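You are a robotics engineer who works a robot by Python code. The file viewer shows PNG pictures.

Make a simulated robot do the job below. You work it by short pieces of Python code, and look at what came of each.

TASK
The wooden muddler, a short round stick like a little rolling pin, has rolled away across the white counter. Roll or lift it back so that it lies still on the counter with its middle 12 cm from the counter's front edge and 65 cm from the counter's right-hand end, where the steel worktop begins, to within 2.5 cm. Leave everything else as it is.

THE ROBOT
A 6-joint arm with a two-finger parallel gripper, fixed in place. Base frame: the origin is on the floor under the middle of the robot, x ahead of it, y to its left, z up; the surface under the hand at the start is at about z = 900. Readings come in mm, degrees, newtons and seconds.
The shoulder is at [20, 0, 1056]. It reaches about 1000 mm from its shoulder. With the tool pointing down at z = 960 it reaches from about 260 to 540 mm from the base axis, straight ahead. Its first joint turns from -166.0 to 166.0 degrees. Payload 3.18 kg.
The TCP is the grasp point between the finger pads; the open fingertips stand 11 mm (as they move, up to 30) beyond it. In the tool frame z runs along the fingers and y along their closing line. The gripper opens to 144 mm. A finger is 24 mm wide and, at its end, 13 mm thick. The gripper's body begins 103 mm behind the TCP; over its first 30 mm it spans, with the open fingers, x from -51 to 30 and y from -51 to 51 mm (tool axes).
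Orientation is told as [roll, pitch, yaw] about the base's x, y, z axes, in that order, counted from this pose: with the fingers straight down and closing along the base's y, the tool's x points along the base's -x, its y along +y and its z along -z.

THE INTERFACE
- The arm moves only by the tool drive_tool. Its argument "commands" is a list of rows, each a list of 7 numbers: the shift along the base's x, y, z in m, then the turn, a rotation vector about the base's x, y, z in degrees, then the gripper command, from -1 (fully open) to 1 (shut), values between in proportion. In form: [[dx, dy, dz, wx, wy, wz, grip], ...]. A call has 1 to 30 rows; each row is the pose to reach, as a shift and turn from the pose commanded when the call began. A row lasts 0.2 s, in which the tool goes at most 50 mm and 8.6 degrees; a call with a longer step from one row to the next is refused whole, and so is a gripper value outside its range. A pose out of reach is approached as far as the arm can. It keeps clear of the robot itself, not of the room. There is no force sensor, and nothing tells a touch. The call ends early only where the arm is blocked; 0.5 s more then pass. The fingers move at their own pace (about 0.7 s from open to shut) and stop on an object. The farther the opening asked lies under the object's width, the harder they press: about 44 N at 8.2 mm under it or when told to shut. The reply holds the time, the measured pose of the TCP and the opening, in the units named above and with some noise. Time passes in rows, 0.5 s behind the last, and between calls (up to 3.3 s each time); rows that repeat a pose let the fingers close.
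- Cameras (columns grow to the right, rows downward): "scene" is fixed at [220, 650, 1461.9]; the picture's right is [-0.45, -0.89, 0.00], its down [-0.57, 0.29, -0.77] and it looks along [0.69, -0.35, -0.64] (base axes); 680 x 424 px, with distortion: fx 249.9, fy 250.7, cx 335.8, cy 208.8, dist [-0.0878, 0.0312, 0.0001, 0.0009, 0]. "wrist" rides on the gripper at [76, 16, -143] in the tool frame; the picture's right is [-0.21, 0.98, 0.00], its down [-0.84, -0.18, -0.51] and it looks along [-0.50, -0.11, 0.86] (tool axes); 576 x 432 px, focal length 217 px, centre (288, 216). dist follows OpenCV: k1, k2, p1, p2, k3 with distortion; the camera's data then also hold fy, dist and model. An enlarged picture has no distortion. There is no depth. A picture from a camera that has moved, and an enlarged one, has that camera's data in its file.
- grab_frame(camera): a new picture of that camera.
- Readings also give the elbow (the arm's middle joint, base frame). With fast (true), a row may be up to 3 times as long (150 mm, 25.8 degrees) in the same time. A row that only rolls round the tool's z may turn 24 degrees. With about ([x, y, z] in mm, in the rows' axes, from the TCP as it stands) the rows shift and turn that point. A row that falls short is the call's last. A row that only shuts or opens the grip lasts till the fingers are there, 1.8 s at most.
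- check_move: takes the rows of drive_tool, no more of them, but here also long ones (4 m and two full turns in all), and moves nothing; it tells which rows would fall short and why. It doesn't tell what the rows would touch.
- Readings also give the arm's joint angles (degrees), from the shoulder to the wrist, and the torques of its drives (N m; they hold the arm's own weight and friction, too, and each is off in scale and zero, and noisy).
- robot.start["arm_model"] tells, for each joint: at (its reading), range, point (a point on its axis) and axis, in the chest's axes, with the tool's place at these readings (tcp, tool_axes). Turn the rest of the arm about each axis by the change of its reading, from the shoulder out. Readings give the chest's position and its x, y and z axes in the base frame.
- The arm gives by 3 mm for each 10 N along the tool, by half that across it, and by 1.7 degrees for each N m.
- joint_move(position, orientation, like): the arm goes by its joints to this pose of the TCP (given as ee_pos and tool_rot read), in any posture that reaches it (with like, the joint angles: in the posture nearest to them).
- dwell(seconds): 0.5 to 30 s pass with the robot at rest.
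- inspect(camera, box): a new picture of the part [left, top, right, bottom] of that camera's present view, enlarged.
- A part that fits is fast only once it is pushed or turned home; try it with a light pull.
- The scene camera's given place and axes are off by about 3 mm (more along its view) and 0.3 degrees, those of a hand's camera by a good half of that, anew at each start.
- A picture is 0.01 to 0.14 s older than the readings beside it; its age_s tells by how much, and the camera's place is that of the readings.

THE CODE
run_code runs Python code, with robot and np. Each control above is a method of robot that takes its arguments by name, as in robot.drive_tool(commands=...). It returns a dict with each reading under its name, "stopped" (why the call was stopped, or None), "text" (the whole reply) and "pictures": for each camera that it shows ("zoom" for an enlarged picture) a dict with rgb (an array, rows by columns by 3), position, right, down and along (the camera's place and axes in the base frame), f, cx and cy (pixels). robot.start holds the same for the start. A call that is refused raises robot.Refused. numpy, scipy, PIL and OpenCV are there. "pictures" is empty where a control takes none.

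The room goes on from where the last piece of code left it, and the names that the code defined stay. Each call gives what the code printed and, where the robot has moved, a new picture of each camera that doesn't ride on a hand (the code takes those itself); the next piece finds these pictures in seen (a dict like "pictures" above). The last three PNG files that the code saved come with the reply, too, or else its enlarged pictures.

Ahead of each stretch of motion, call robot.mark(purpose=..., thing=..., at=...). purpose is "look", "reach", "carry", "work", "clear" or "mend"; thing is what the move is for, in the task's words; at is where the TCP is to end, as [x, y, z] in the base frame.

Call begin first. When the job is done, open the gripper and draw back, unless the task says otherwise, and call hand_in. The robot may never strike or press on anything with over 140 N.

Request:
begin()

```text
The code runs in /workdir/runs/start0.
t: 0.0
ee_pos: [433.7, -65.5, 957.3]
tool_rot: [-0.1, 0.0, 0.0]
gripper_width: 143.6
joint angles: [9.0, 16.1, 0.0, 116.8, 0.0, 47.1, -9.0]
joint torques: [0.76, -15.08, -1.46, -9.35, -0.09, 0.2, 0.0]
elbow: [163.3, -22.4, 1426.7]
chest position: [-0.6, 0.1, 1056.0]
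chest axes: [[1.0, 0.0, 0.0], [0.0, 1.0, 0.0], [0.0, 0.0, 1.0]]
at 0 s; pictures: scene
```

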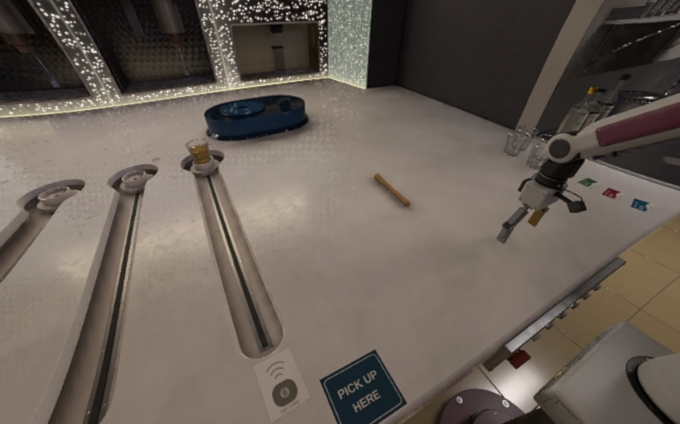

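```python
from PIL import Image
import json
print({k:v for k,v in robot.start.items() if k not in('pictures','text')})
for k,p in robot.start['pictures'].items():
    print(k,{a:b for a,b in p.items() if a!='rgb'})
w=robot.grab_frame(camera='wrist')
W0=w['pictures']['wrist']
print({a:b for a,b in W0.items() if a!='rgb'})
Image.fromarray(W0['rgb']).resize((1152,864),Image.LANCZOS).save('w0.png')
s=robot.grab_frame(camera='scene')
S0=s['pictures']['scene']
Image.fromarray(S0['rgb']).resize((1700,1060),Image.LANCZOS).save('s0.png')
```

```text
{'stopped': None, 't': 0.0, 'ee_pos': [433.7, -65.5, 957.3], 'tool_rot': [-0.1, 0.0, 0.0], 'gripper_width': 143.6, 'joint angles': [9.0, 16.1, 0.0, 116.8, 0.0, 47.1, -9.0], 'joint torques': [0.76, -15.08, -1.46, -9.35, -0.09, 0.2, 0.0], 'elbow': [163.3, -22.4, 1426.7], 'chest position': [-0.6, 0.1, 1056.0], 'chest axes': [[1.0, 0.0, 0.0], [0.0, 1.0, 0.0], [0.0, 0.0, 1.0]], 'arm_model': {'at': [8.97, 16.14, 0.0, 116.76, -0.01, 47.1, -8.97], 'range': [[-164.0, 164.0], [-84.0, 118.0], [0.0, 0.0], [2.0, 147.0], [-164.0, 164.0], [-115.0, 55.0], [-172.0, 172.0]], 'point': [[20.0, 0.0, -168.4], [20.0, 0.0, 0.0], [52.4, -5.1, 113.4], [164.3, -22.8, 367.3], [268.0, -39.1, 322.1], [433.6, -65.3, 166.3], [433.6, -65.3, 96.3]], 'axis': [[0.0, 0.0, -1.0], [0.1559, 0.9878, 0.0], [0.0, 0.0, 0.0], [0.1559, 0.9878, 0.0], [0.7236, -0.1142, -0.6807], [0.1558, 0.9878, -0.0001], [0.0, -0.0001, -1.0]], 'slides': [False, False, False, False, False, False, False], 'tcp': [433.6, -65.3, -99.7], 'tool_axes': [[-1.0, 0.0, 0.0], [0.0, 1.0, -0.0001], [0.0, -0.0001, -1.0]]}}
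scene {'position': array([ 220. ,  650. , 1461.9]), 'right': array([-0.4518, -0.8921,  0.    ]), 'down': array([-0.5681,  0.2877, -0.7711]), 'along': array([ 0.6879, -0.3484, -0.6368]), 'f': 249.9, 'cx': 335.8, 'cy': 208.8, 'fy': 250.7, 'dist': array([-0.0878,  0.0312,  0.0001,  0.0009,  0.    ]), 'model': 'radial', 'age_s': 0.109}
wrist {'position': array([ 357.5,  -48.2, 1099.8]), 'right': array([ 2.093e-01,  9.779e-01, -9.000e-04]), 'down': array([ 0.843 , -0.18  ,  0.5069]), 'along': array([ 0.4955, -0.1068, -0.862 ]), 'f': 217.2, 'cx': 288.0, 'cy': 216.0, 'age_s': 0.047}
{'position': array([ 357.5,  -48.2, 1099.8]), 'right': array([ 2.093e-01,  9.779e-01, -9.000e-04]), 'down': array([ 0.843 , -0.18  ,  0.5069]), 'along': array([ 0.4955, -0.1068, -0.862 ]), 'f': 217.2, 'cx': 288.0, 'cy': 216.0, 'age_s': 0.047}
at 0 s; pictures: w0.png, s0.png
```

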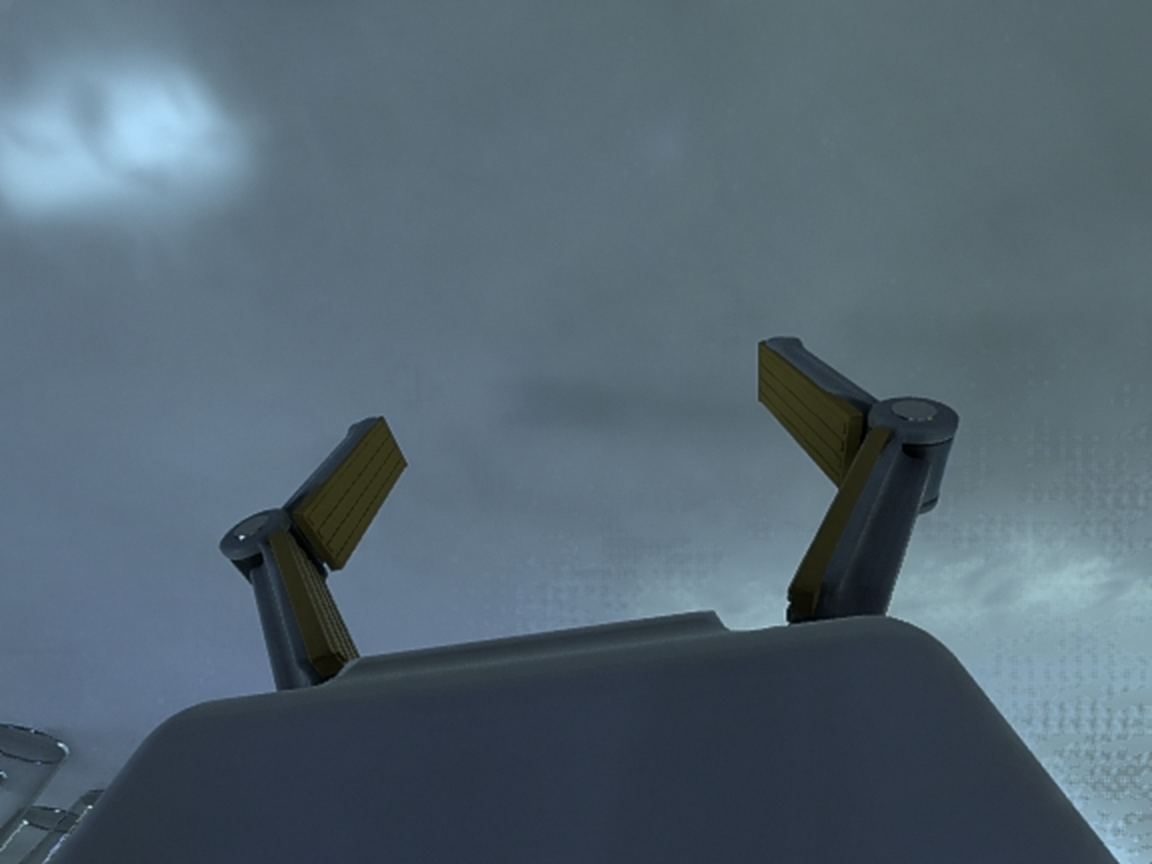

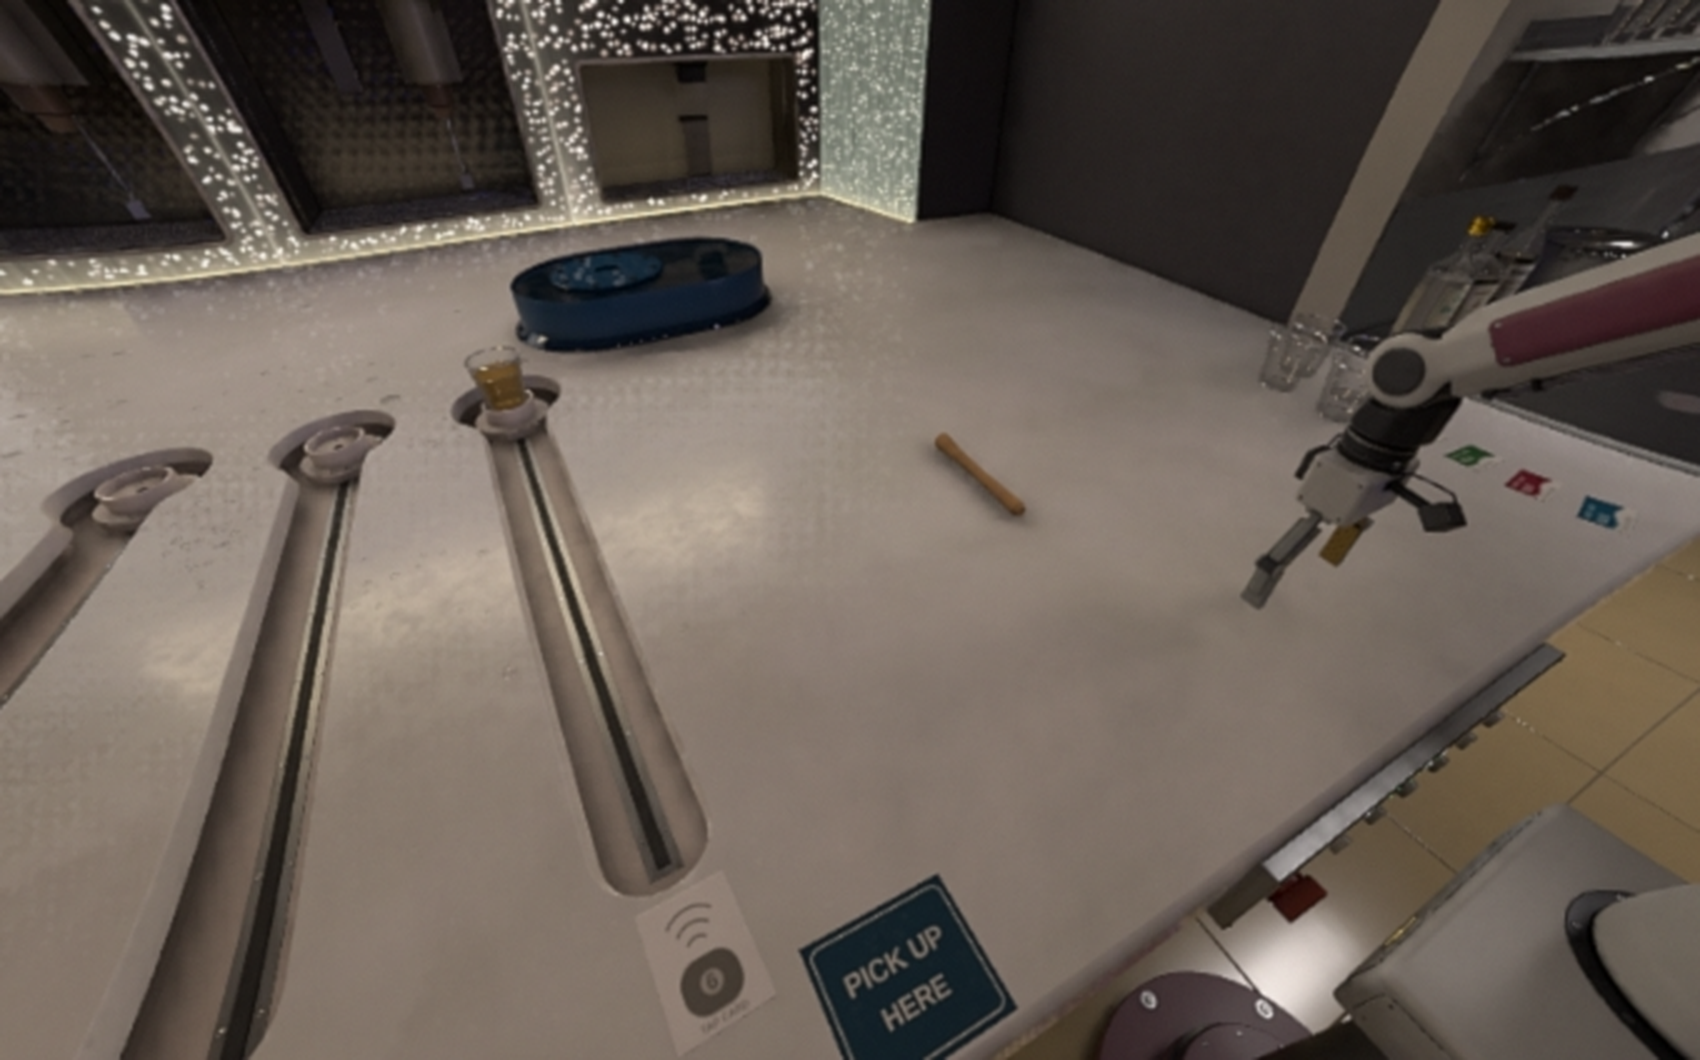

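```python
Z={}
def zoom(name,box,cam='scene'):
    r=robot.inspect(camera=cam,box=box)
    p=r['pictures']['zoom']; Z[name]=p
    print(name,p['rgb'].shape,{a:b for a,b in p.items() if a!='rgb'})
    Image.fromarray(p['rgb']).save(name+'.png')
    return p
zoom('mud',[350,155,440,225])
zoom('end',[560,130,680,250])
zoom('edge',[400,220,680,424])
```

```text
mud (423, 680, 3) {'position': array([ 220. ,  650. , 1461.9]), 'right': array([-0.4518, -0.8921,  0.    ]), 'down': array([-0.5681,  0.2877, -0.7711]), 'along': array([ 0.6879, -0.3484, -0.6368]), 'f': 1490.6, 'cx': -18.6, 'cy': 325.8, 'age_s': 0.109}
end (423, 680, 3) {'position': array([ 220. ,  650. , 1461.9]), 'right': array([-0.4518, -0.8921,  0.    ]), 'down': array([-0.5681,  0.2877, -0.7711]), 'along': array([ 0.6879, -0.3484, -0.6368]), 'f': 832.5, 'cx': -548.8, 'cy': 278.1, 'age_s': 0.109}
edge (423, 680, 3) {'position': array([ 220. ,  650. , 1461.9]), 'right': array([-0.4518, -0.8921,  0.    ]), 'down': array([-0.5681,  0.2877, -0.7711]), 'along': array([ 0.6879, -0.3484, -0.6368]), 'f': 488.3, 'cx': -40.8, 'cy': -22.0, 'age_s': 0.109}
at 0 s; pictures: mud.png, end.png, edge.png
```

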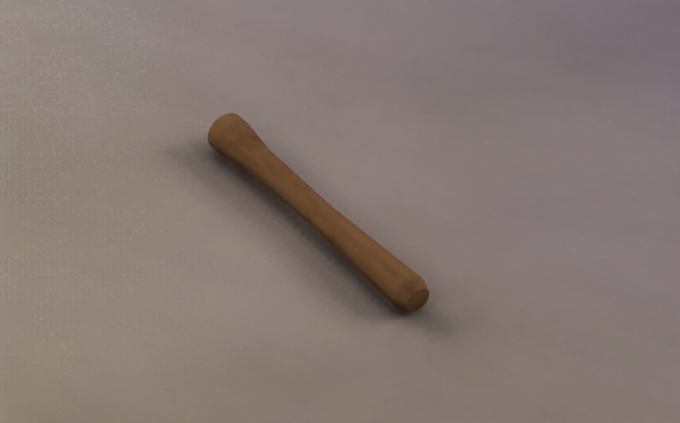

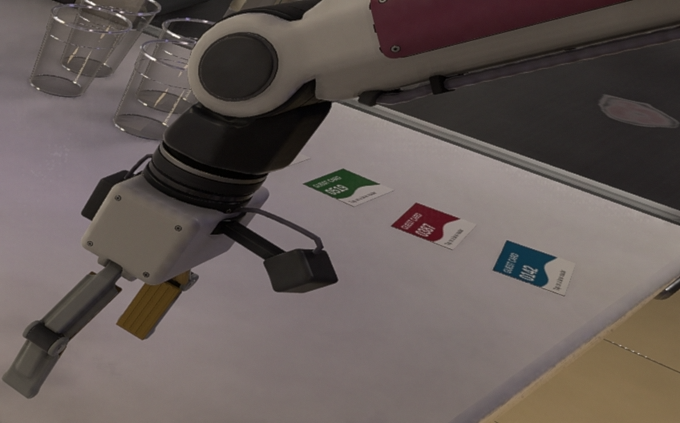

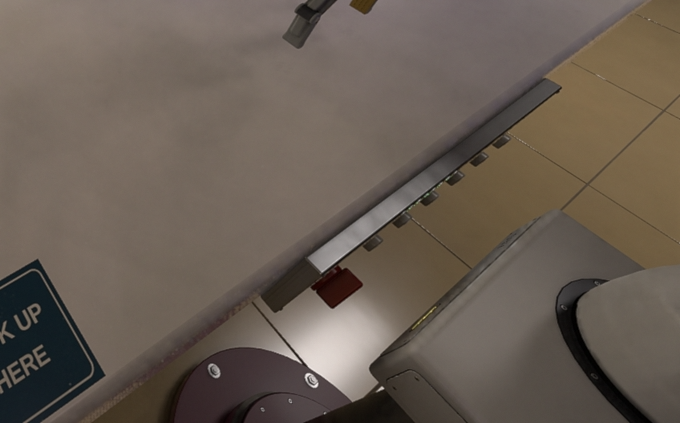

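```python
def zoom(name,box,cam='scene',up=2):
    r=robot.inspect(camera=cam,box=box)
    p=r['pictures']['zoom']; Z[name]=p
    print(name,p['rgb'].shape,{a:b for a,b in p.items() if a in('f','cx','cy')})
    im=Image.fromarray(p['rgb']); im=im.resize((im.width*up,im.height*up),Image.LANCZOS); im.save(name+'.png')
    return p
zoom('corner',[620,170,680,240])
zoom('e2',[385,355,485,424])
zoom('e3',[570,215,660,285])
```

```text
corner (423, 680, 3) {'f': 1426.0, 'cx': -1424.7, 'cy': 234.7}
e2 (423, 680, 3) {'f': 1359.0, 'cx': -228.2, 'cy': -817.1}
e3 (423, 680, 3) {'f': 1424.3, 'cx': -1339.1, 'cy': -36.8}
at 0 s; pictures: corner.png, e2.png, e3.png
```

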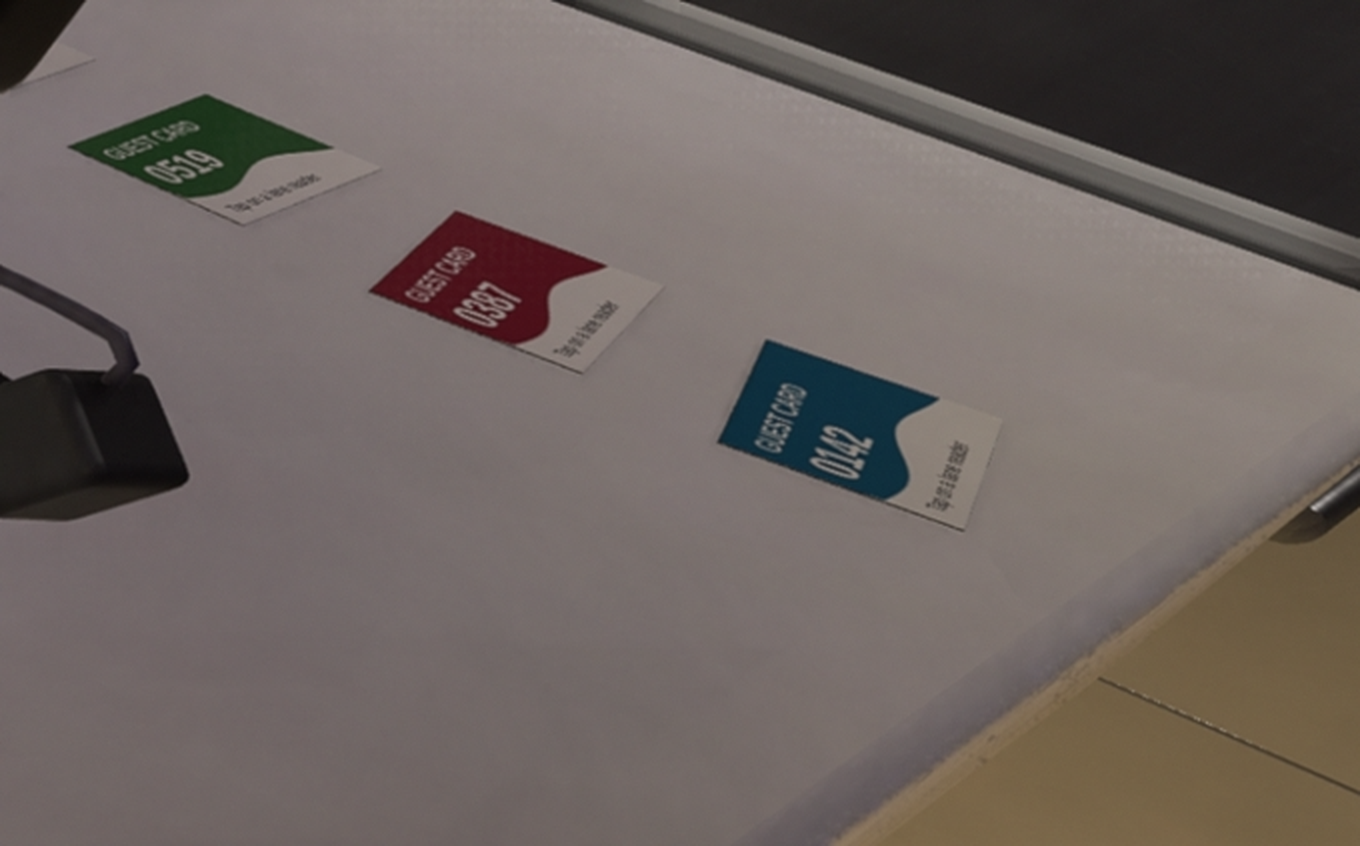

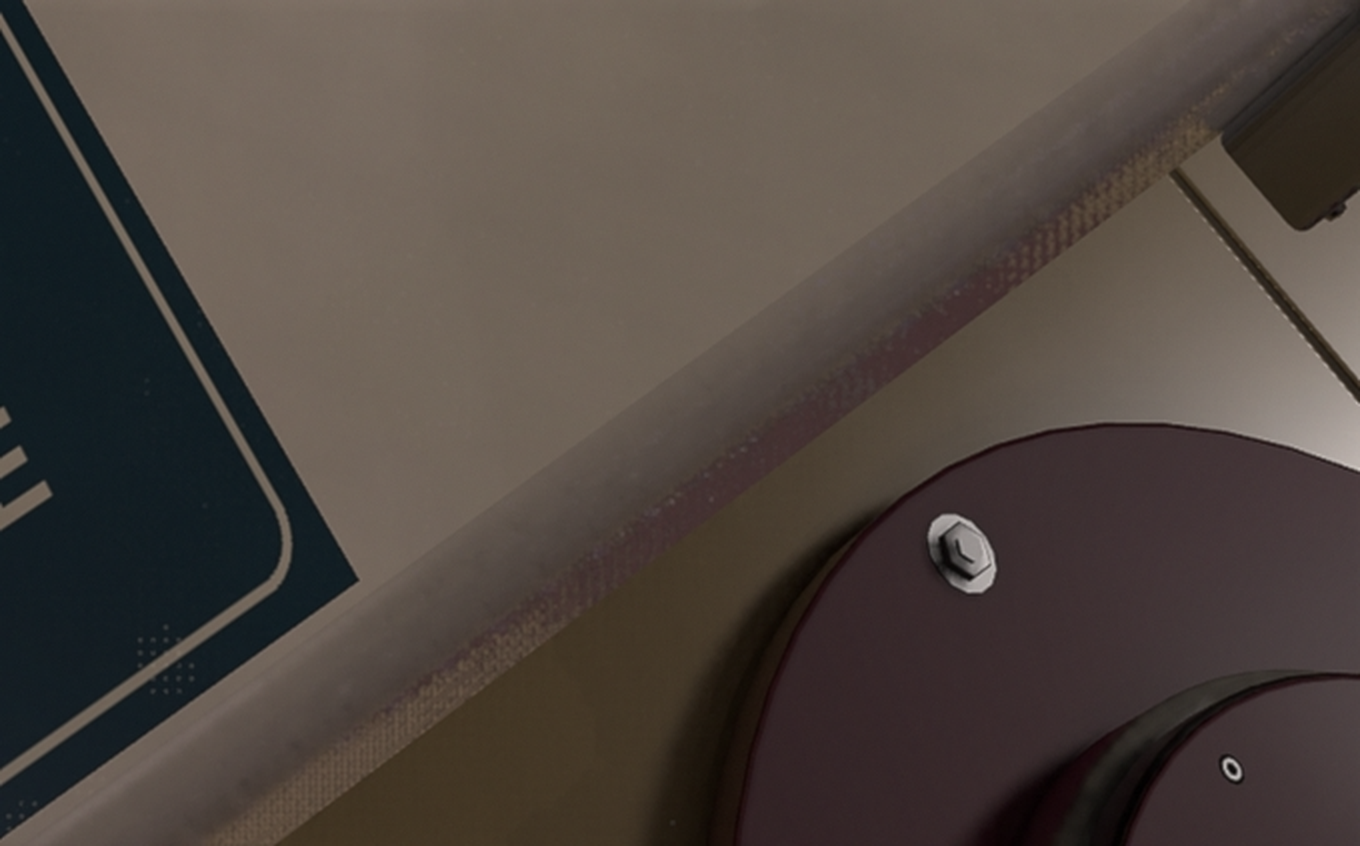

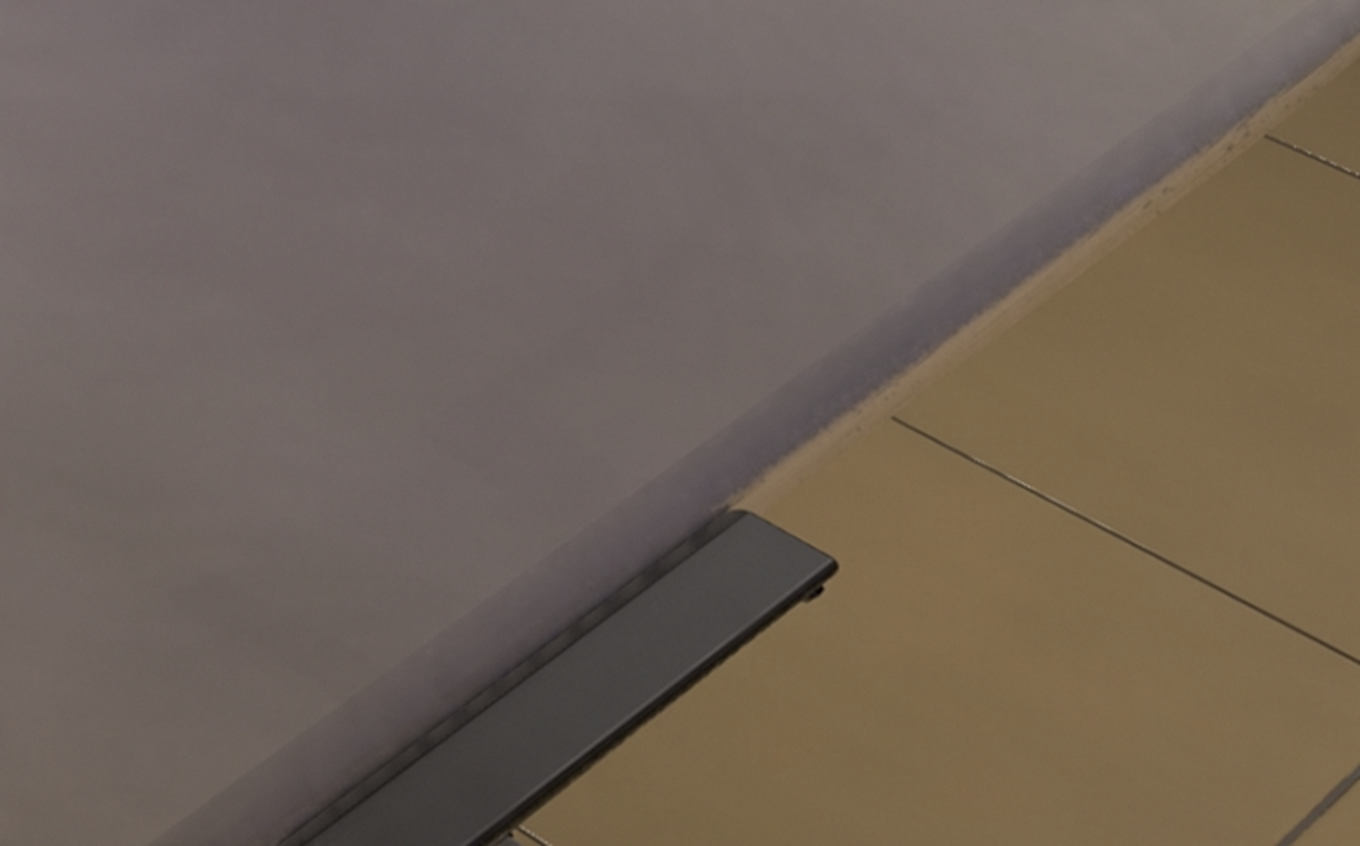

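```python
def ray(p,u,v):
    d=np.array(p['along'])+np.array(p['right'])*(u-p['cx'])/p['f']+np.array(p['down'])*(v-p['cy'])/p['f']
    return d/np.linalg.norm(d)
def hit(p,u,v,z=900.,up=1):
    u=(u+.5)/up-.5; v=(v+.5)/up-.5
    d=ray(p,u,v); o=np.array(p['position']); return o+d*(z-o[2])/d[2]
def proj(p,X):
    d=np.array(X,float)-p['position']; z=d@p['along']
    return np.array([p['cx']+p['f']*(d@p['right'])/z,p['cy']+p['f']*(d@p['down'])/z])
np.set_printoptions(precision=1,suppress=True)
print('right end'); 
for u,v in[(555,0),(950,143),(1359,287)]: print(hit(Z['corner'],u,v,up=2))
print('front silhouette (z=900, 885)')
for n,u,v in[('corner',846,845),('corner',1100,678),('corner',1359,468),('e3',893,417),('e3',1266,135),('e2',275,845),('e2',1170,172),('e2',720,515)]:
    print(n,hit(Z[n],u,v,up=2),hit(Z[n],u,v,z=880,up=2))
print('round start')
for n,u,v in[('e2',30,845),('e2',700,355),('e2',1190,0),('e3',150,845),('e3',1310,0)]:
    print(n,hit(Z[n],u,v,up=2))
print('cards')
for c in [[(767,340),(1004,417),(963,531),(718,443)],[(456,211),(663,286),(582,374),(369,292)],[(207,94),(380,168),(244,225),(68,147)]]:
    P=np.array([hit(Z['corner'],u,v,up=2) for u,v in c]); print(P, np.linalg.norm(P-np.roll(P,1,0),axis=1))
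print('muddler')
for u,v in[(222,129),(418,299)]: print(hit(Z['mud'],u,v,z=914))
```

```text
right end
[ 487.1 -959.9  900. ]
[ 374.9 -958.3  900. ]
[ 275.2 -960.1  900. ]
front silhouette (z=900, 885)
corner [ 241.2 -466.1  900. ] [ 242.  -505.8  880. ]
corner [ 236.9 -616.9  900. ] [ 237.5 -662.   880. ]
corner [ 239.1 -820.2  900. ] [ 239.8 -872.5  880. ]
e3 [ 237.4 -384.9  900. ] [ 238.  -421.7  880. ]
e3 [ 237.  -616.6  900. ] [ 237.6 -661.7  880. ]
e2 [240.3 513.3 900. ] [241.  508.5 880. ]
e2 [239.7 312.1 900. ] [240.4 300.1 880. ]
e2 [239.5 421.5 900. ] [240.2 413.3 880. ]
round start
e2 [257.3 547.1 900. ]
e2 [257.5 408.  900. ]
e2 [257.2 284.5 900. ]
e3 [255.7 -74.3 900. ]
e3 [ 255.  -710.6  900. ]
cards
[[ 351.6 -743.9  900. ]
 [ 299.5 -757.2  900. ]
 [ 281.8 -669.9  900. ]
 [ 334.4 -659.3  900. ]] [86.3 53.8 89.1 53.7]
[[ 434.1 -746.1  900. ]
 [ 381.  -752.6  900. ]
 [ 370.4 -666.5  900. ]
 [ 423.8 -660.4  900. ]] [86.3 53.5 86.8 53.8]
[[ 512.6 -759.2  900. ]
 [ 459.4 -755.7  900. ]
 [ 463.  -670.2  900. ]
 [ 516.7 -672.6  900. ]] [86.8 53.3 85.6 53.8]
muddler
[926.6 106.8 914. ]
[717.6 109.2 914. ]
at 0 s; pictures: none, as the robot has not moved
```

```python
zoom('v1',[300,0,440,100])
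zoom('v2',[490,0,680,140])
zoom('v3',[0,0,260,130])
```

```text
v1 (423, 680, 3) {'f': 962.3, 'cx': 201.1, 'cy': 848.4}
v2 (423, 680, 3) {'f': 703.9, 'cx': -359.0, 'cy': 623.4}
v3 (423, 680, 3) {'f': 614.7, 'cx': 869.7, 'cy': 564.8}
at 0 s; pictures: v1.png, v2.png, v3.png
```

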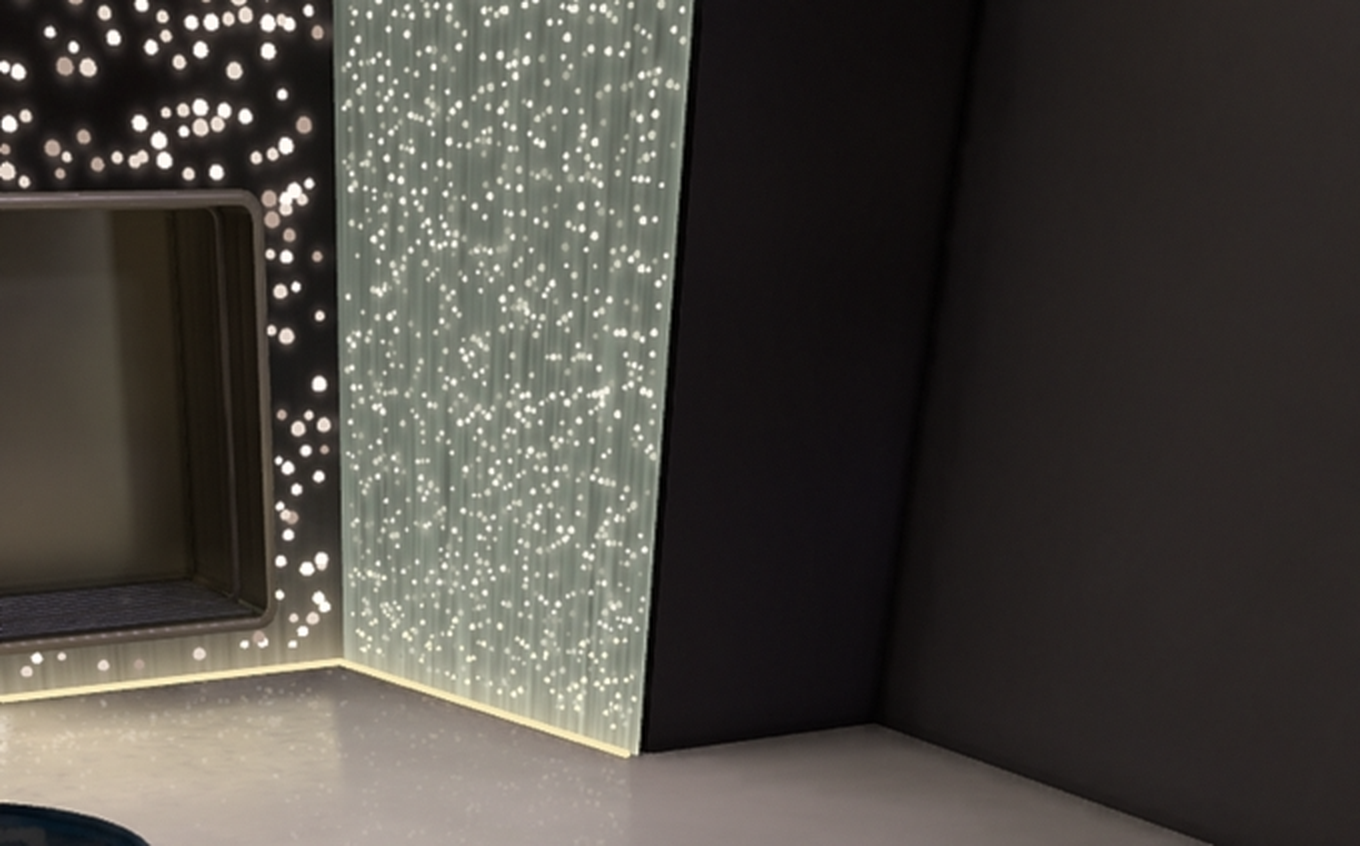

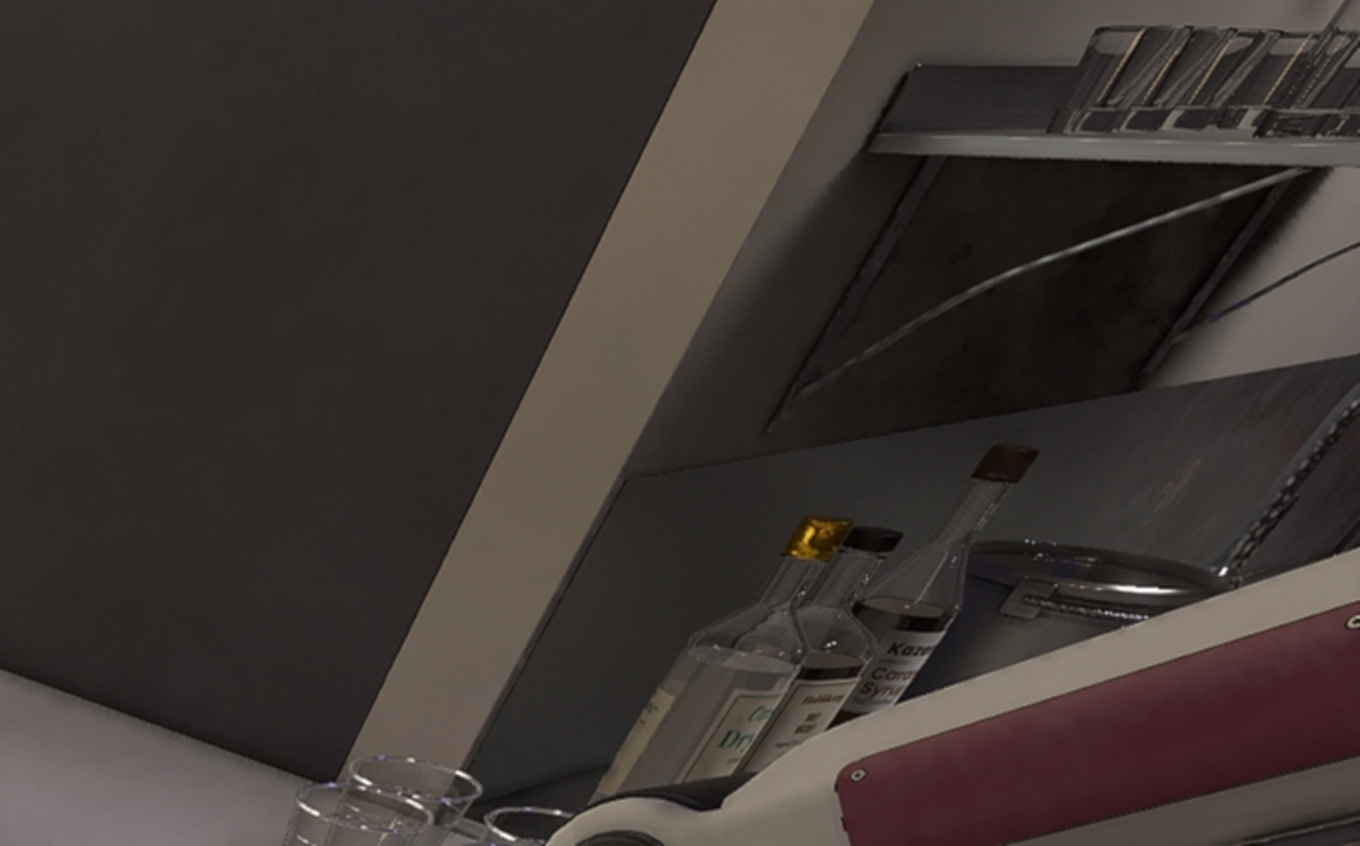

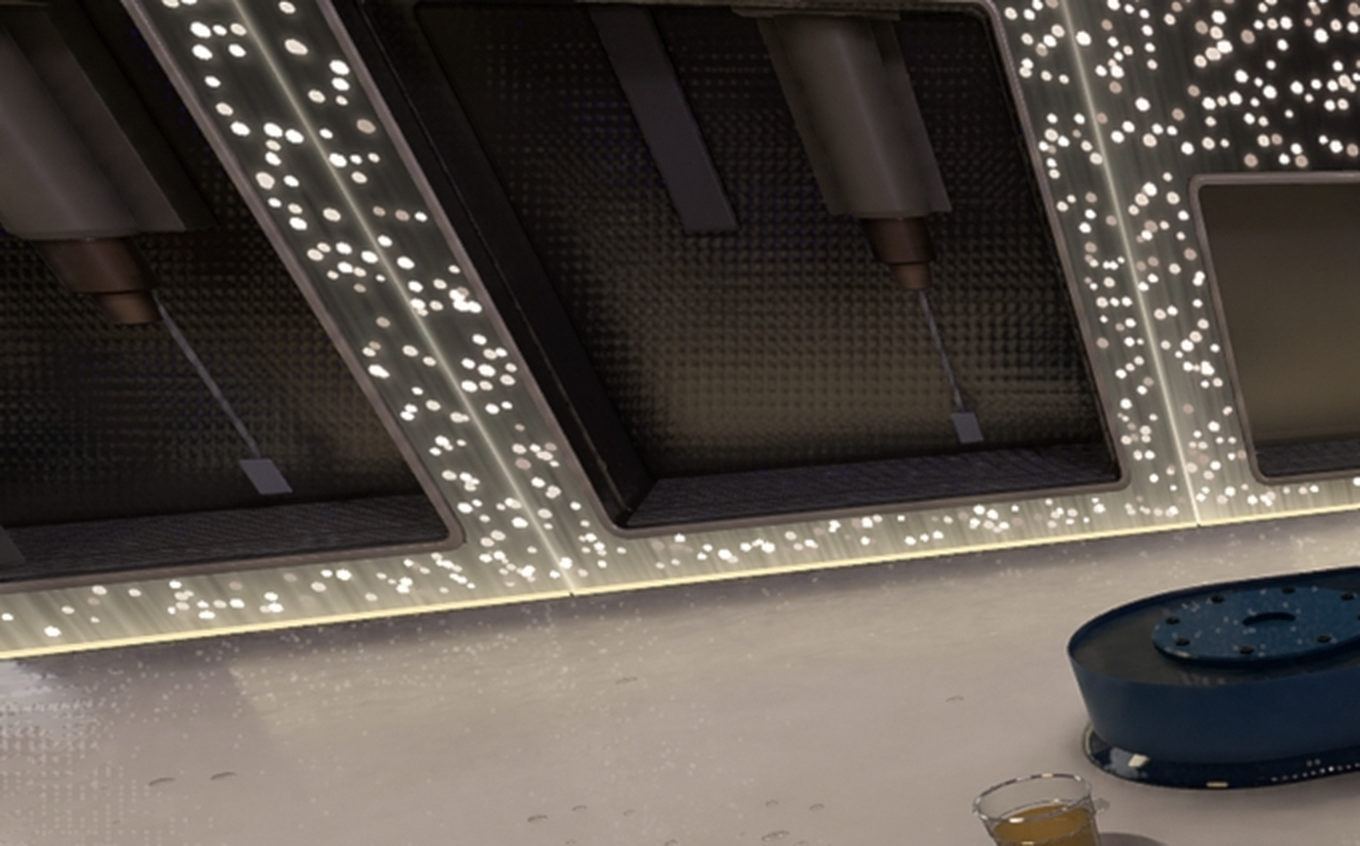

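```python
from scipy import ndimage as ndi
from scipy.optimize import least_squares
from scipy.spatial.transform import Rotation as Rot
def fitline(p,a,b,up=2,half=3,sign=None,n=120,ch=None):
    a=(np.array(a,float)+.5)/up-.5; b=(np.array(b,float)+.5)/up-.5
    g=p['rgb'].astype(float); g=g.mean(2) if ch is None else g@np.array(ch)
    g=ndi.gaussian_filter(g,0.7)
    for it in range(2):
        t=(b-a)/np.linalg.norm(b-a); nn=np.array([-t[1],t[0]])
        s=np.arange(-half,half+.01,.1); L=np.linspace(0,1,n)
        P=a[None,None]+L[:,None,None]*(b-a)+s[None,:,None]*nn
        f=lambda Q: ndi.map_coordinates(g,[Q[...,1],Q[...,0]],order=3,mode='nearest')
        G=f(P+.5*nn)-f(P-.5*nn)
        if sign is None: m=G.mean(0); sign=np.sign(m[np.argmax(abs(m))])
        off=s[np.argmax(G*sign,1)]
        r=least_squares(lambda c:c[0]+c[1]*L-off,[0,0],loss='cauchy',f_scale=.25)
        c=r.x; a,b=a+c[0]*nn,b+(c[0]+c[1])*nn
        half=min(half,2)
    return a,b,np.median(abs(r.fun)),np.linalg.norm(b-a)
LL=[('z','v1',(692,10),(638,740)),('z','v1',(334,10),(341,480)),('z','v2',(712,5),(348,760)),('z','v3',(128,5),(436,515)),
    ('y','v3',(5,659),(1100,539)),('y','e2',(280,842),(1165,177)),('y','e2',(5,835),(350,586)),
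    ('x','corner',(565,4),(1350,284)),('x','v1',(885,728),(1200,841)),('x','v2',(5,672),(315,776)),('x','e2',(28,5),(354,572))]
NS=[]
for ax,n,a,b in LL:
    a2,b2,res,ln=fitline(Z[n],a,b)
    r1,r2=ray(Z[n],*a2),ray(Z[n],*b2); N=np.cross(r1,r2); ang=np.linalg.norm(N); N/=ang
    d=np.eye(3)['xyz'.index(ax)]
    NS.append((ax,n,N,ang,res,ln,r1,r2))
    print(ax,n,'res %.2f len %.0f ang %.1f  err deg %.3f'%(res,ln,np.degrees(ang),np.degrees(N@d)), hit(Z[n],*a2),hit(Z[n],*b2))
def resid(w):
    R=Rot.from_rotvec(np.radians(w)).as_matrix()
    return np.array([np.degrees((R@N)@np.eye(3)['xyz'.index(ax)])*ln/400 for ax,n,N,ang,res,ln,_,_ in NS])
r=least_squares(resid,[0,0,0],loss='soft_l1',f_scale=.03)
print(np.round(r.x,3).tolist(),np.round(r.fun,3).tolist())
```

```text
z v1 res 0.09 len 366 ang 14.5  err deg 0.052 [-15801.6  11184.5    900. ] [2249.5 -683.7  900. ]
z v1 res 0.10 len 235 ang 8.9  err deg 0.064 [-17008.9   8789.8    900. ] [ 4222.1 -1239.9   900. ]
z v2 res 0.01 len 419 ang 17.7  err deg 0.139 [-9282.4 20309.9   900. ] [ 1046.7 -1056.9   900. ]
z v3 res 0.10 len 298 ang 11.3  err deg -0.087 [-14749.1  -4013.6    900. ] [3481.1 1664.9  900. ]
y v3 res 0.10 len 551 ang 26.8  err deg 0.034 [2766.2 1969.7  900. ] [2762.4  601.7  900. ]
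y e2 res 0.53 len 554 ang 16.9  err deg -0.238 [240.2 512.4 900. ] [241.  313.5 900. ]
y e2 res 0.00 len 213 ang 6.5  err deg 0.164 [260.1 549.8 900. ] [259.9 482.3 900. ]
x corner res 0.01 len 417 ang 6.9  err deg 0.122 [ 483.6 -958.5  900. ] [ 276.8 -957.1  900. ]
x v1 res 0.00 len 167 ang 8.5  err deg 0.159 [2170.3 -974.5  900. ] [1663.  -970.2  900. ]
x v2 res 0.01 len 164 ang 9.9  err deg 0.167 [1425.5 -968.3  900. ] [1022.6 -964.8  900. ]
x e2 res 0.00 len 327 ang 8.9  err deg 0.148 [355.1 480.3 900. ] [261.1 480.5 900. ]
[-0.006, 0.144, 0.009] [-0.03, -0.002, 0.007, -0.038, 0.036, -0.342, 0.082, -0.017, 0.009, 0.012, 0.08]
at 0 s; pictures: none, as the robot has not moved
```

```python
NS=[x for i,x in enumerate(NS) if i!=5]
# long front edge from tile-line/silhouette points
def rr(n,u,v): return ray(Z[n],(u+.5)/2-.5,(v+.5)/2-.5)
r1,r2=rr('e2',275,845),rr('e3',1266,135); N=np.cross(r1,r2);N/=np.linalg.norm(N)
NS.append(('y','front',N,0,0,400,r1,r2))
r=least_squares(resid,[0,0,0],loss='soft_l1',f_scale=.03)
print(np.round(r.x,3).tolist(),np.round(r.fun,3).tolist())
J=r.jac; print(np.round(np.sqrt(np.diag(np.linalg.inv(J.T@J)))*0.03,3).tolist())
RC=Rot.from_rotvec(np.radians(r.x)).as_matrix()
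def fix(p):
    q=dict(p)
    for k in('right','down','along'): q[k]=RC@np.array(p[k])
    return q
for n,u,v in [('corner',565,4),('corner',1350,284),('v1',885,728),('v2',315,776),('corner',1100,678),('e3',893,417),('e2',275,845),('e2',1170,172)]:
    print(n,hit(fix(Z[n]),u,v,up=2))
for u,v in[(222,129),(418,299)]: print(hit(fix(Z['mud']),u,v,z=914))
zoom('mud',[365,168,421,212],up=2)
zoom('grip',[485,165,595,250],up=2)
```

```text
[0.002, 0.115, 0.149] [-0.009, 0.01, 0.038, -0.038, 0.005, 0.008, -0.037, 0.001, 0.004, -0.023, 0.019]
[0.02, 0.031, 0.027]
corner [ 486.7 -957.2  900. ]
corner [ 280.3 -959.3  900. ]
v1 [2156.3 -954.9  900. ]
v2 [1032.  -973.9  900. ]
corner [ 239.1 -616.7  900. ]
e3 [ 239.  -384.7  900. ]
e2 [239.5 513.4 900. ]
e2 [239.4 312.2 900. ]
[925.1 110.1 914. ]
[717.  111.5 914. ]
mud (423, 680, 3) {'f': 2385.0, 'cx': -210.9, 'cy': 392.6}
grip (423, 680, 3) {'f': 1175.2, 'cx': -667.7, 'cy': 218.3}
at 0 s; pictures: mud.png, grip.png
```

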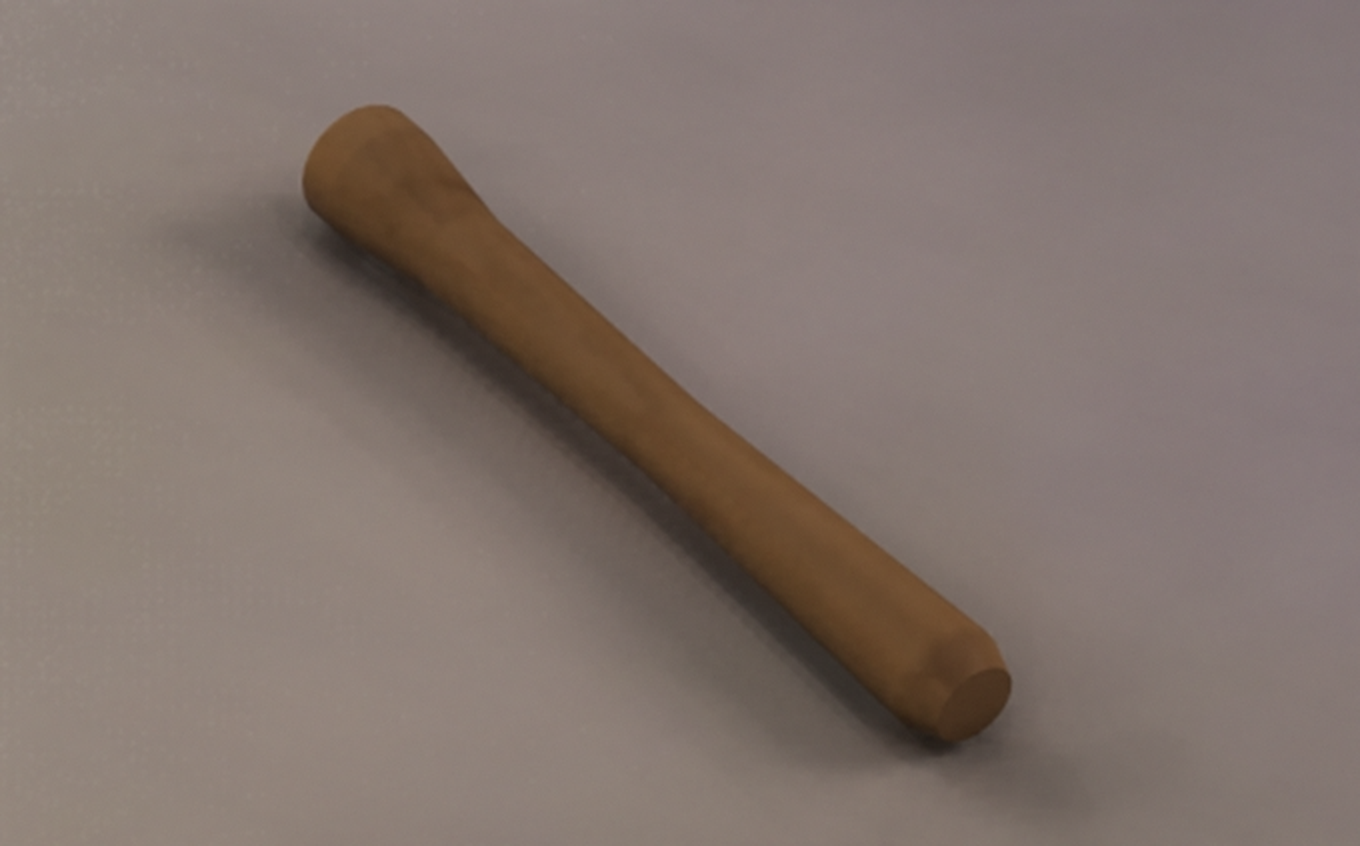

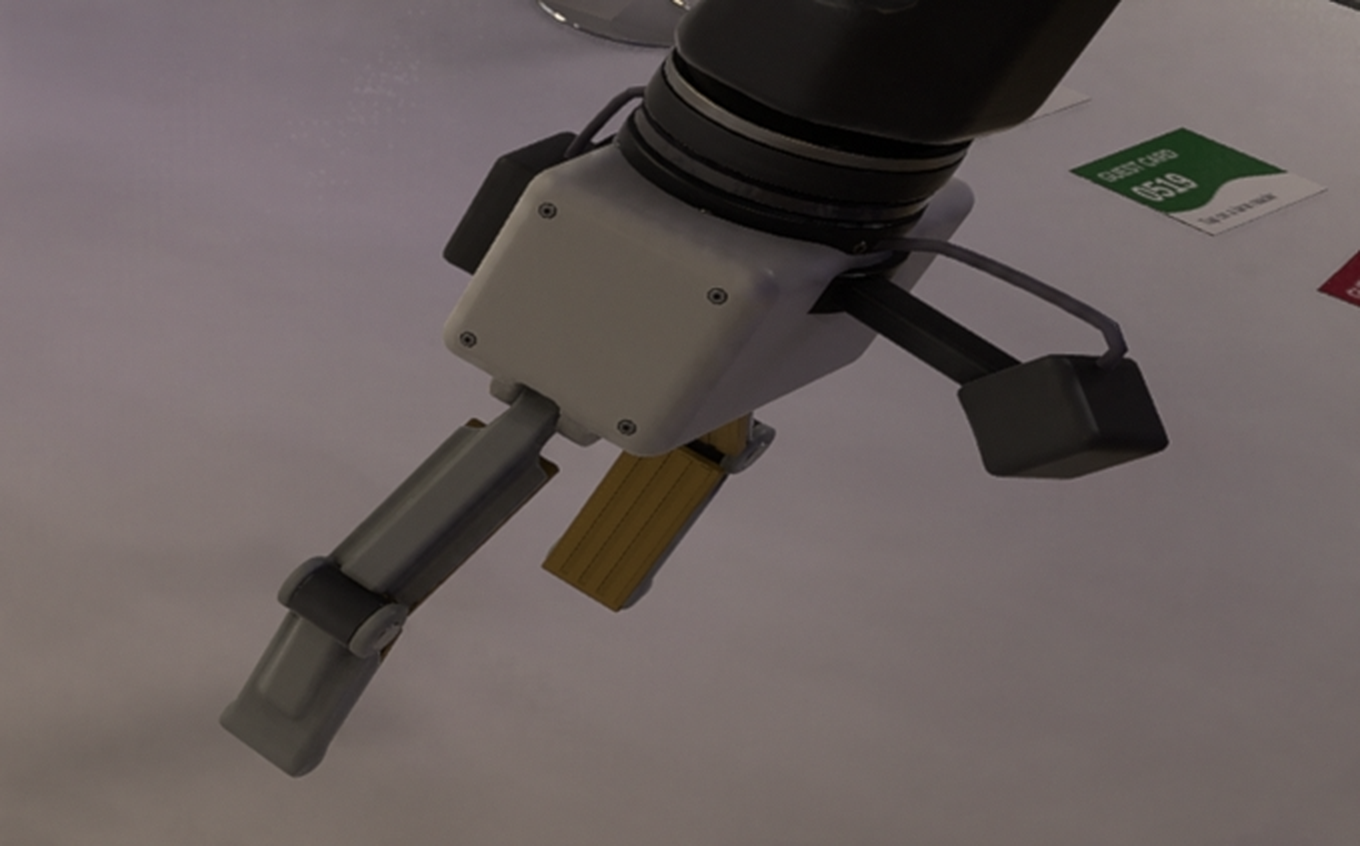

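```python
g=fix(Z['grip'])
for x in(445.7,421.7): print(proj(g,[x,-137.3,946.3])*2+.5, proj(Z['grip'],[x,-137.3,946.3])*2+.5)
print(hit(g,543,567,z=946.3,up=2),hit(g,617,610,z=946.3,up=2))
m=fix(Z['mud'])
rgb=m['rgb'].astype(float); mask=ndi.binary_fill_holes(ndi.binary_opening((rgb[...,0]-rgb[...,2])/(rgb.sum(2)+1)>0.13,iterations=2))
lab,nl=ndi.label(mask); mask=lab==lab[220,335]
import cv2
cnt=max(cv2.findContours(mask.astype(np.uint8),cv2.RETR_EXTERNAL,cv2.CHAIN_APPROX_NONE)[0],key=len)[:,0]
A=hit(m,976,705,z=913.5,up=2); B=hit(m,355,165,z=916,up=2); print(A,B,(A+B)/2,np.linalg.norm(A-B))
ax=(B-A)/np.linalg.norm(B-A); o=m['position']; out=[]
for u,v in cnt:
    d=ray(m,u,v); n=np.cross(d,ax); n/=np.linalg.norm(n); dist=(o-A)@n
    s=np.linalg.lstsq(np.c_[ax,-d],o-A,rcond=None)[0][0]; out.append((s,dist))
out=np.array(out)
for s in range(10,215,10):
    k=abs(out[:,0]-s)<2; p_=out[k&(out[:,1]>0),1]; n_=out[k&(out[:,1]<0),1]
    if len(p_) and len(n_): print(s,'dia %.1f off %.1f'%(p_.max()-n_.min(),(p_.max()+n_.min())/2))
cur=np.array([433.7,-65.5,957.3])
for tilt in(20,25,30,35,40,45):
    tgt=np.array([810,111,935.])
    c=robot.check_move(commands=[[*((tgt-cur)/1000),0,-tilt,0,0]])
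    print(tilt,c['text'])
```

```text
[532.1 570.3] [527. 570.]
[607.9 616.7] [602.9 616.2]
[ 445.1 -141.9  946.3] [ 422.3 -142.9  946.3]
[716.3 112.  913.5] [918.9 112.9 916. ] [817.6 112.4 914.8] 202.63908848216948
10 dia 22.7 off -0.1
20 dia 22.2 off -0.0
30 dia 21.5 off -0.0
40 dia 21.0 off 0.0
50 dia 20.2 off 0.1
60 dia 19.7 off 0.1
70 dia 18.9 off 0.2
80 dia 18.0 off 0.2
90 dia 17.4 off 0.2
100 dia 17.6 off 0.3
110 dia 17.9 off 0.3
120 dia 18.3 off 0.4
130 dia 18.8 off 0.3
140 dia 19.2 off 0.4
150 dia 19.5 off 0.4
160 dia 20.0 off 0.4
170 dia 22.6 off 0.4
180 dia 24.5 off 0.6
190 dia 27.3 off 0.7
200 dia 27.4 off 0.8
210 dia 24.0 off 0.7
20 would fall short: row 1 (row 1: joint 5 at its end (1 is at the shoulder); short by 25.0 mm and 0.0 degrees; no clear posture reaches the last pose from here; it does with the tool turned by [10.0, -11.0, 4.0] degrees about the base axes)
25 every row is in reach
30 every row is in reach
35 every row is in reach
40 every row is in reach
45 every row is in reach
at 0 s; pictures: scene
```

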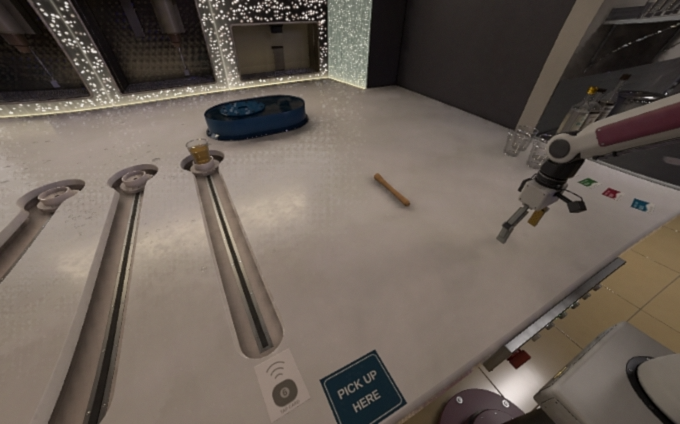

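```python
CMD={'p':np.array([433.7,-65.4,957.0]),'R':Rot.identity(),'g':-1.}
def ease(t): return 0.5-0.5*np.cos(np.pi*t)
def bez(P,t):
    P=[np.array(p,float) for p in P]
    while len(P)>1: P=[(1-t)*a+t*b for a,b in zip(P[:-1],P[1:])]
    return P[0]
def plan(ctrl,R1,g1,n,rspan=(0,1),gspan=(0,1)):
    P=[CMD['p']]+list(ctrl); T=np.linspace(0,1,400); C=np.array([bez(P,t) for t in T])
    S=np.r_[0,np.cumsum(np.linalg.norm(np.diff(C,axis=0),axis=1))]
    w=(R1*CMD['R'].inv()).as_rotvec(degrees=True); rows=[]
    for i in range(1,n+1):
        t=i/n; s=ease(t)*S[-1]; p=np.array([np.interp(s,S,C[:,k]) for k in range(3)])
        fr=ease(np.clip((t-rspan[0])/(rspan[1]-rspan[0]),0,1)); fg=np.clip((t-gspan[0])/(gspan[1]-gspan[0]),0,1)
        rows.append([*((p-CMD['p'])/1000),*(w*fr),CMD['g']+(g1-CMD['g'])*fg])
    return [[float(x) for x in r] for r in rows]
def steps(rows):
    a=np.vstack([np.zeros(7),rows]); d=np.diff(a,axis=0)
    return np.linalg.norm(d[:,:3],axis=1).max()*1000,np.linalg.norm(d[:,3:6],axis=1).max()
def go(rows):
    r=robot.drive_tool(commands=rows); l=rows[-1]
    CMD['p']=CMD['p']+np.array(l[:3])*1000; CMD['R']=Rot.from_rotvec(l[3:6],degrees=True)*CMD['R']; CMD['g']=l[6]
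    print({k:r[k] for k in('stopped','t','ee_pos','tool_rot','gripper_width','joint angles','joint torques')}); print('cmd',CMD['p'])
    return r
RG=Rot.from_euler('y',-30,degrees=True)
pre=np.array([783,112,985.])
rows=plan([[520,0,1010],[720,112,1030],pre],RG,0.25,15,rspan=(0,.9),gspan=(.2,.8))
print(steps(rows)); c=robot.check_move(commands=rows); print(c['text'])
if 'every row' in c['text']:
    robot.mark(purpose='reach',thing='wooden muddler',at=[808,112,935])
    r1=go(rows)
    W1=robot.grab_frame(camera='wrist')['pictures']['wrist']; print({a:b for a,b in W1.items() if a!='rgb'})
    Image.fromarray(W1['rgb']).resize((1152,864),Image.LANCZOS).save('w1.png')
    zoom('g1',[360,130,460,215])
```

```text
(np.float64(42.424424774475334), np.float64(3.476895098661089))
every row is in reach
{'stopped': None, 't': 3.5, 'ee_pos': [782.4, 111.7, 983.8], 'tool_rot': [0.0, -30.1, -0.1], 'gripper_width': 53.7, 'joint angles': [-10.1, 46.4, 0.0, 64.5, -7.8, 39.7, 14.8], 'joint torques': [1.1, -27.52, -1.39, -11.47, -0.21, -0.69, 0.0]}
cmd [783. 112. 985.]
{'position': array([ 644.7,  128.4, 1070.2]), 'right': array([0.2, 1. , 0.1]), 'down': array([ 0.5, -0.2,  0.9]), 'along': array([ 0.9, -0.1, -0.5]), 'f': 217.2, 'cx': 288.0, 'cy': 216.0, 'age_s': 0.031}
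g1 (423, 680, 3) {'f': 1216.4, 'cx': -29.5, 'cy': 392.8}
at 4 s; pictures: scene, w1.png, g1.png
```

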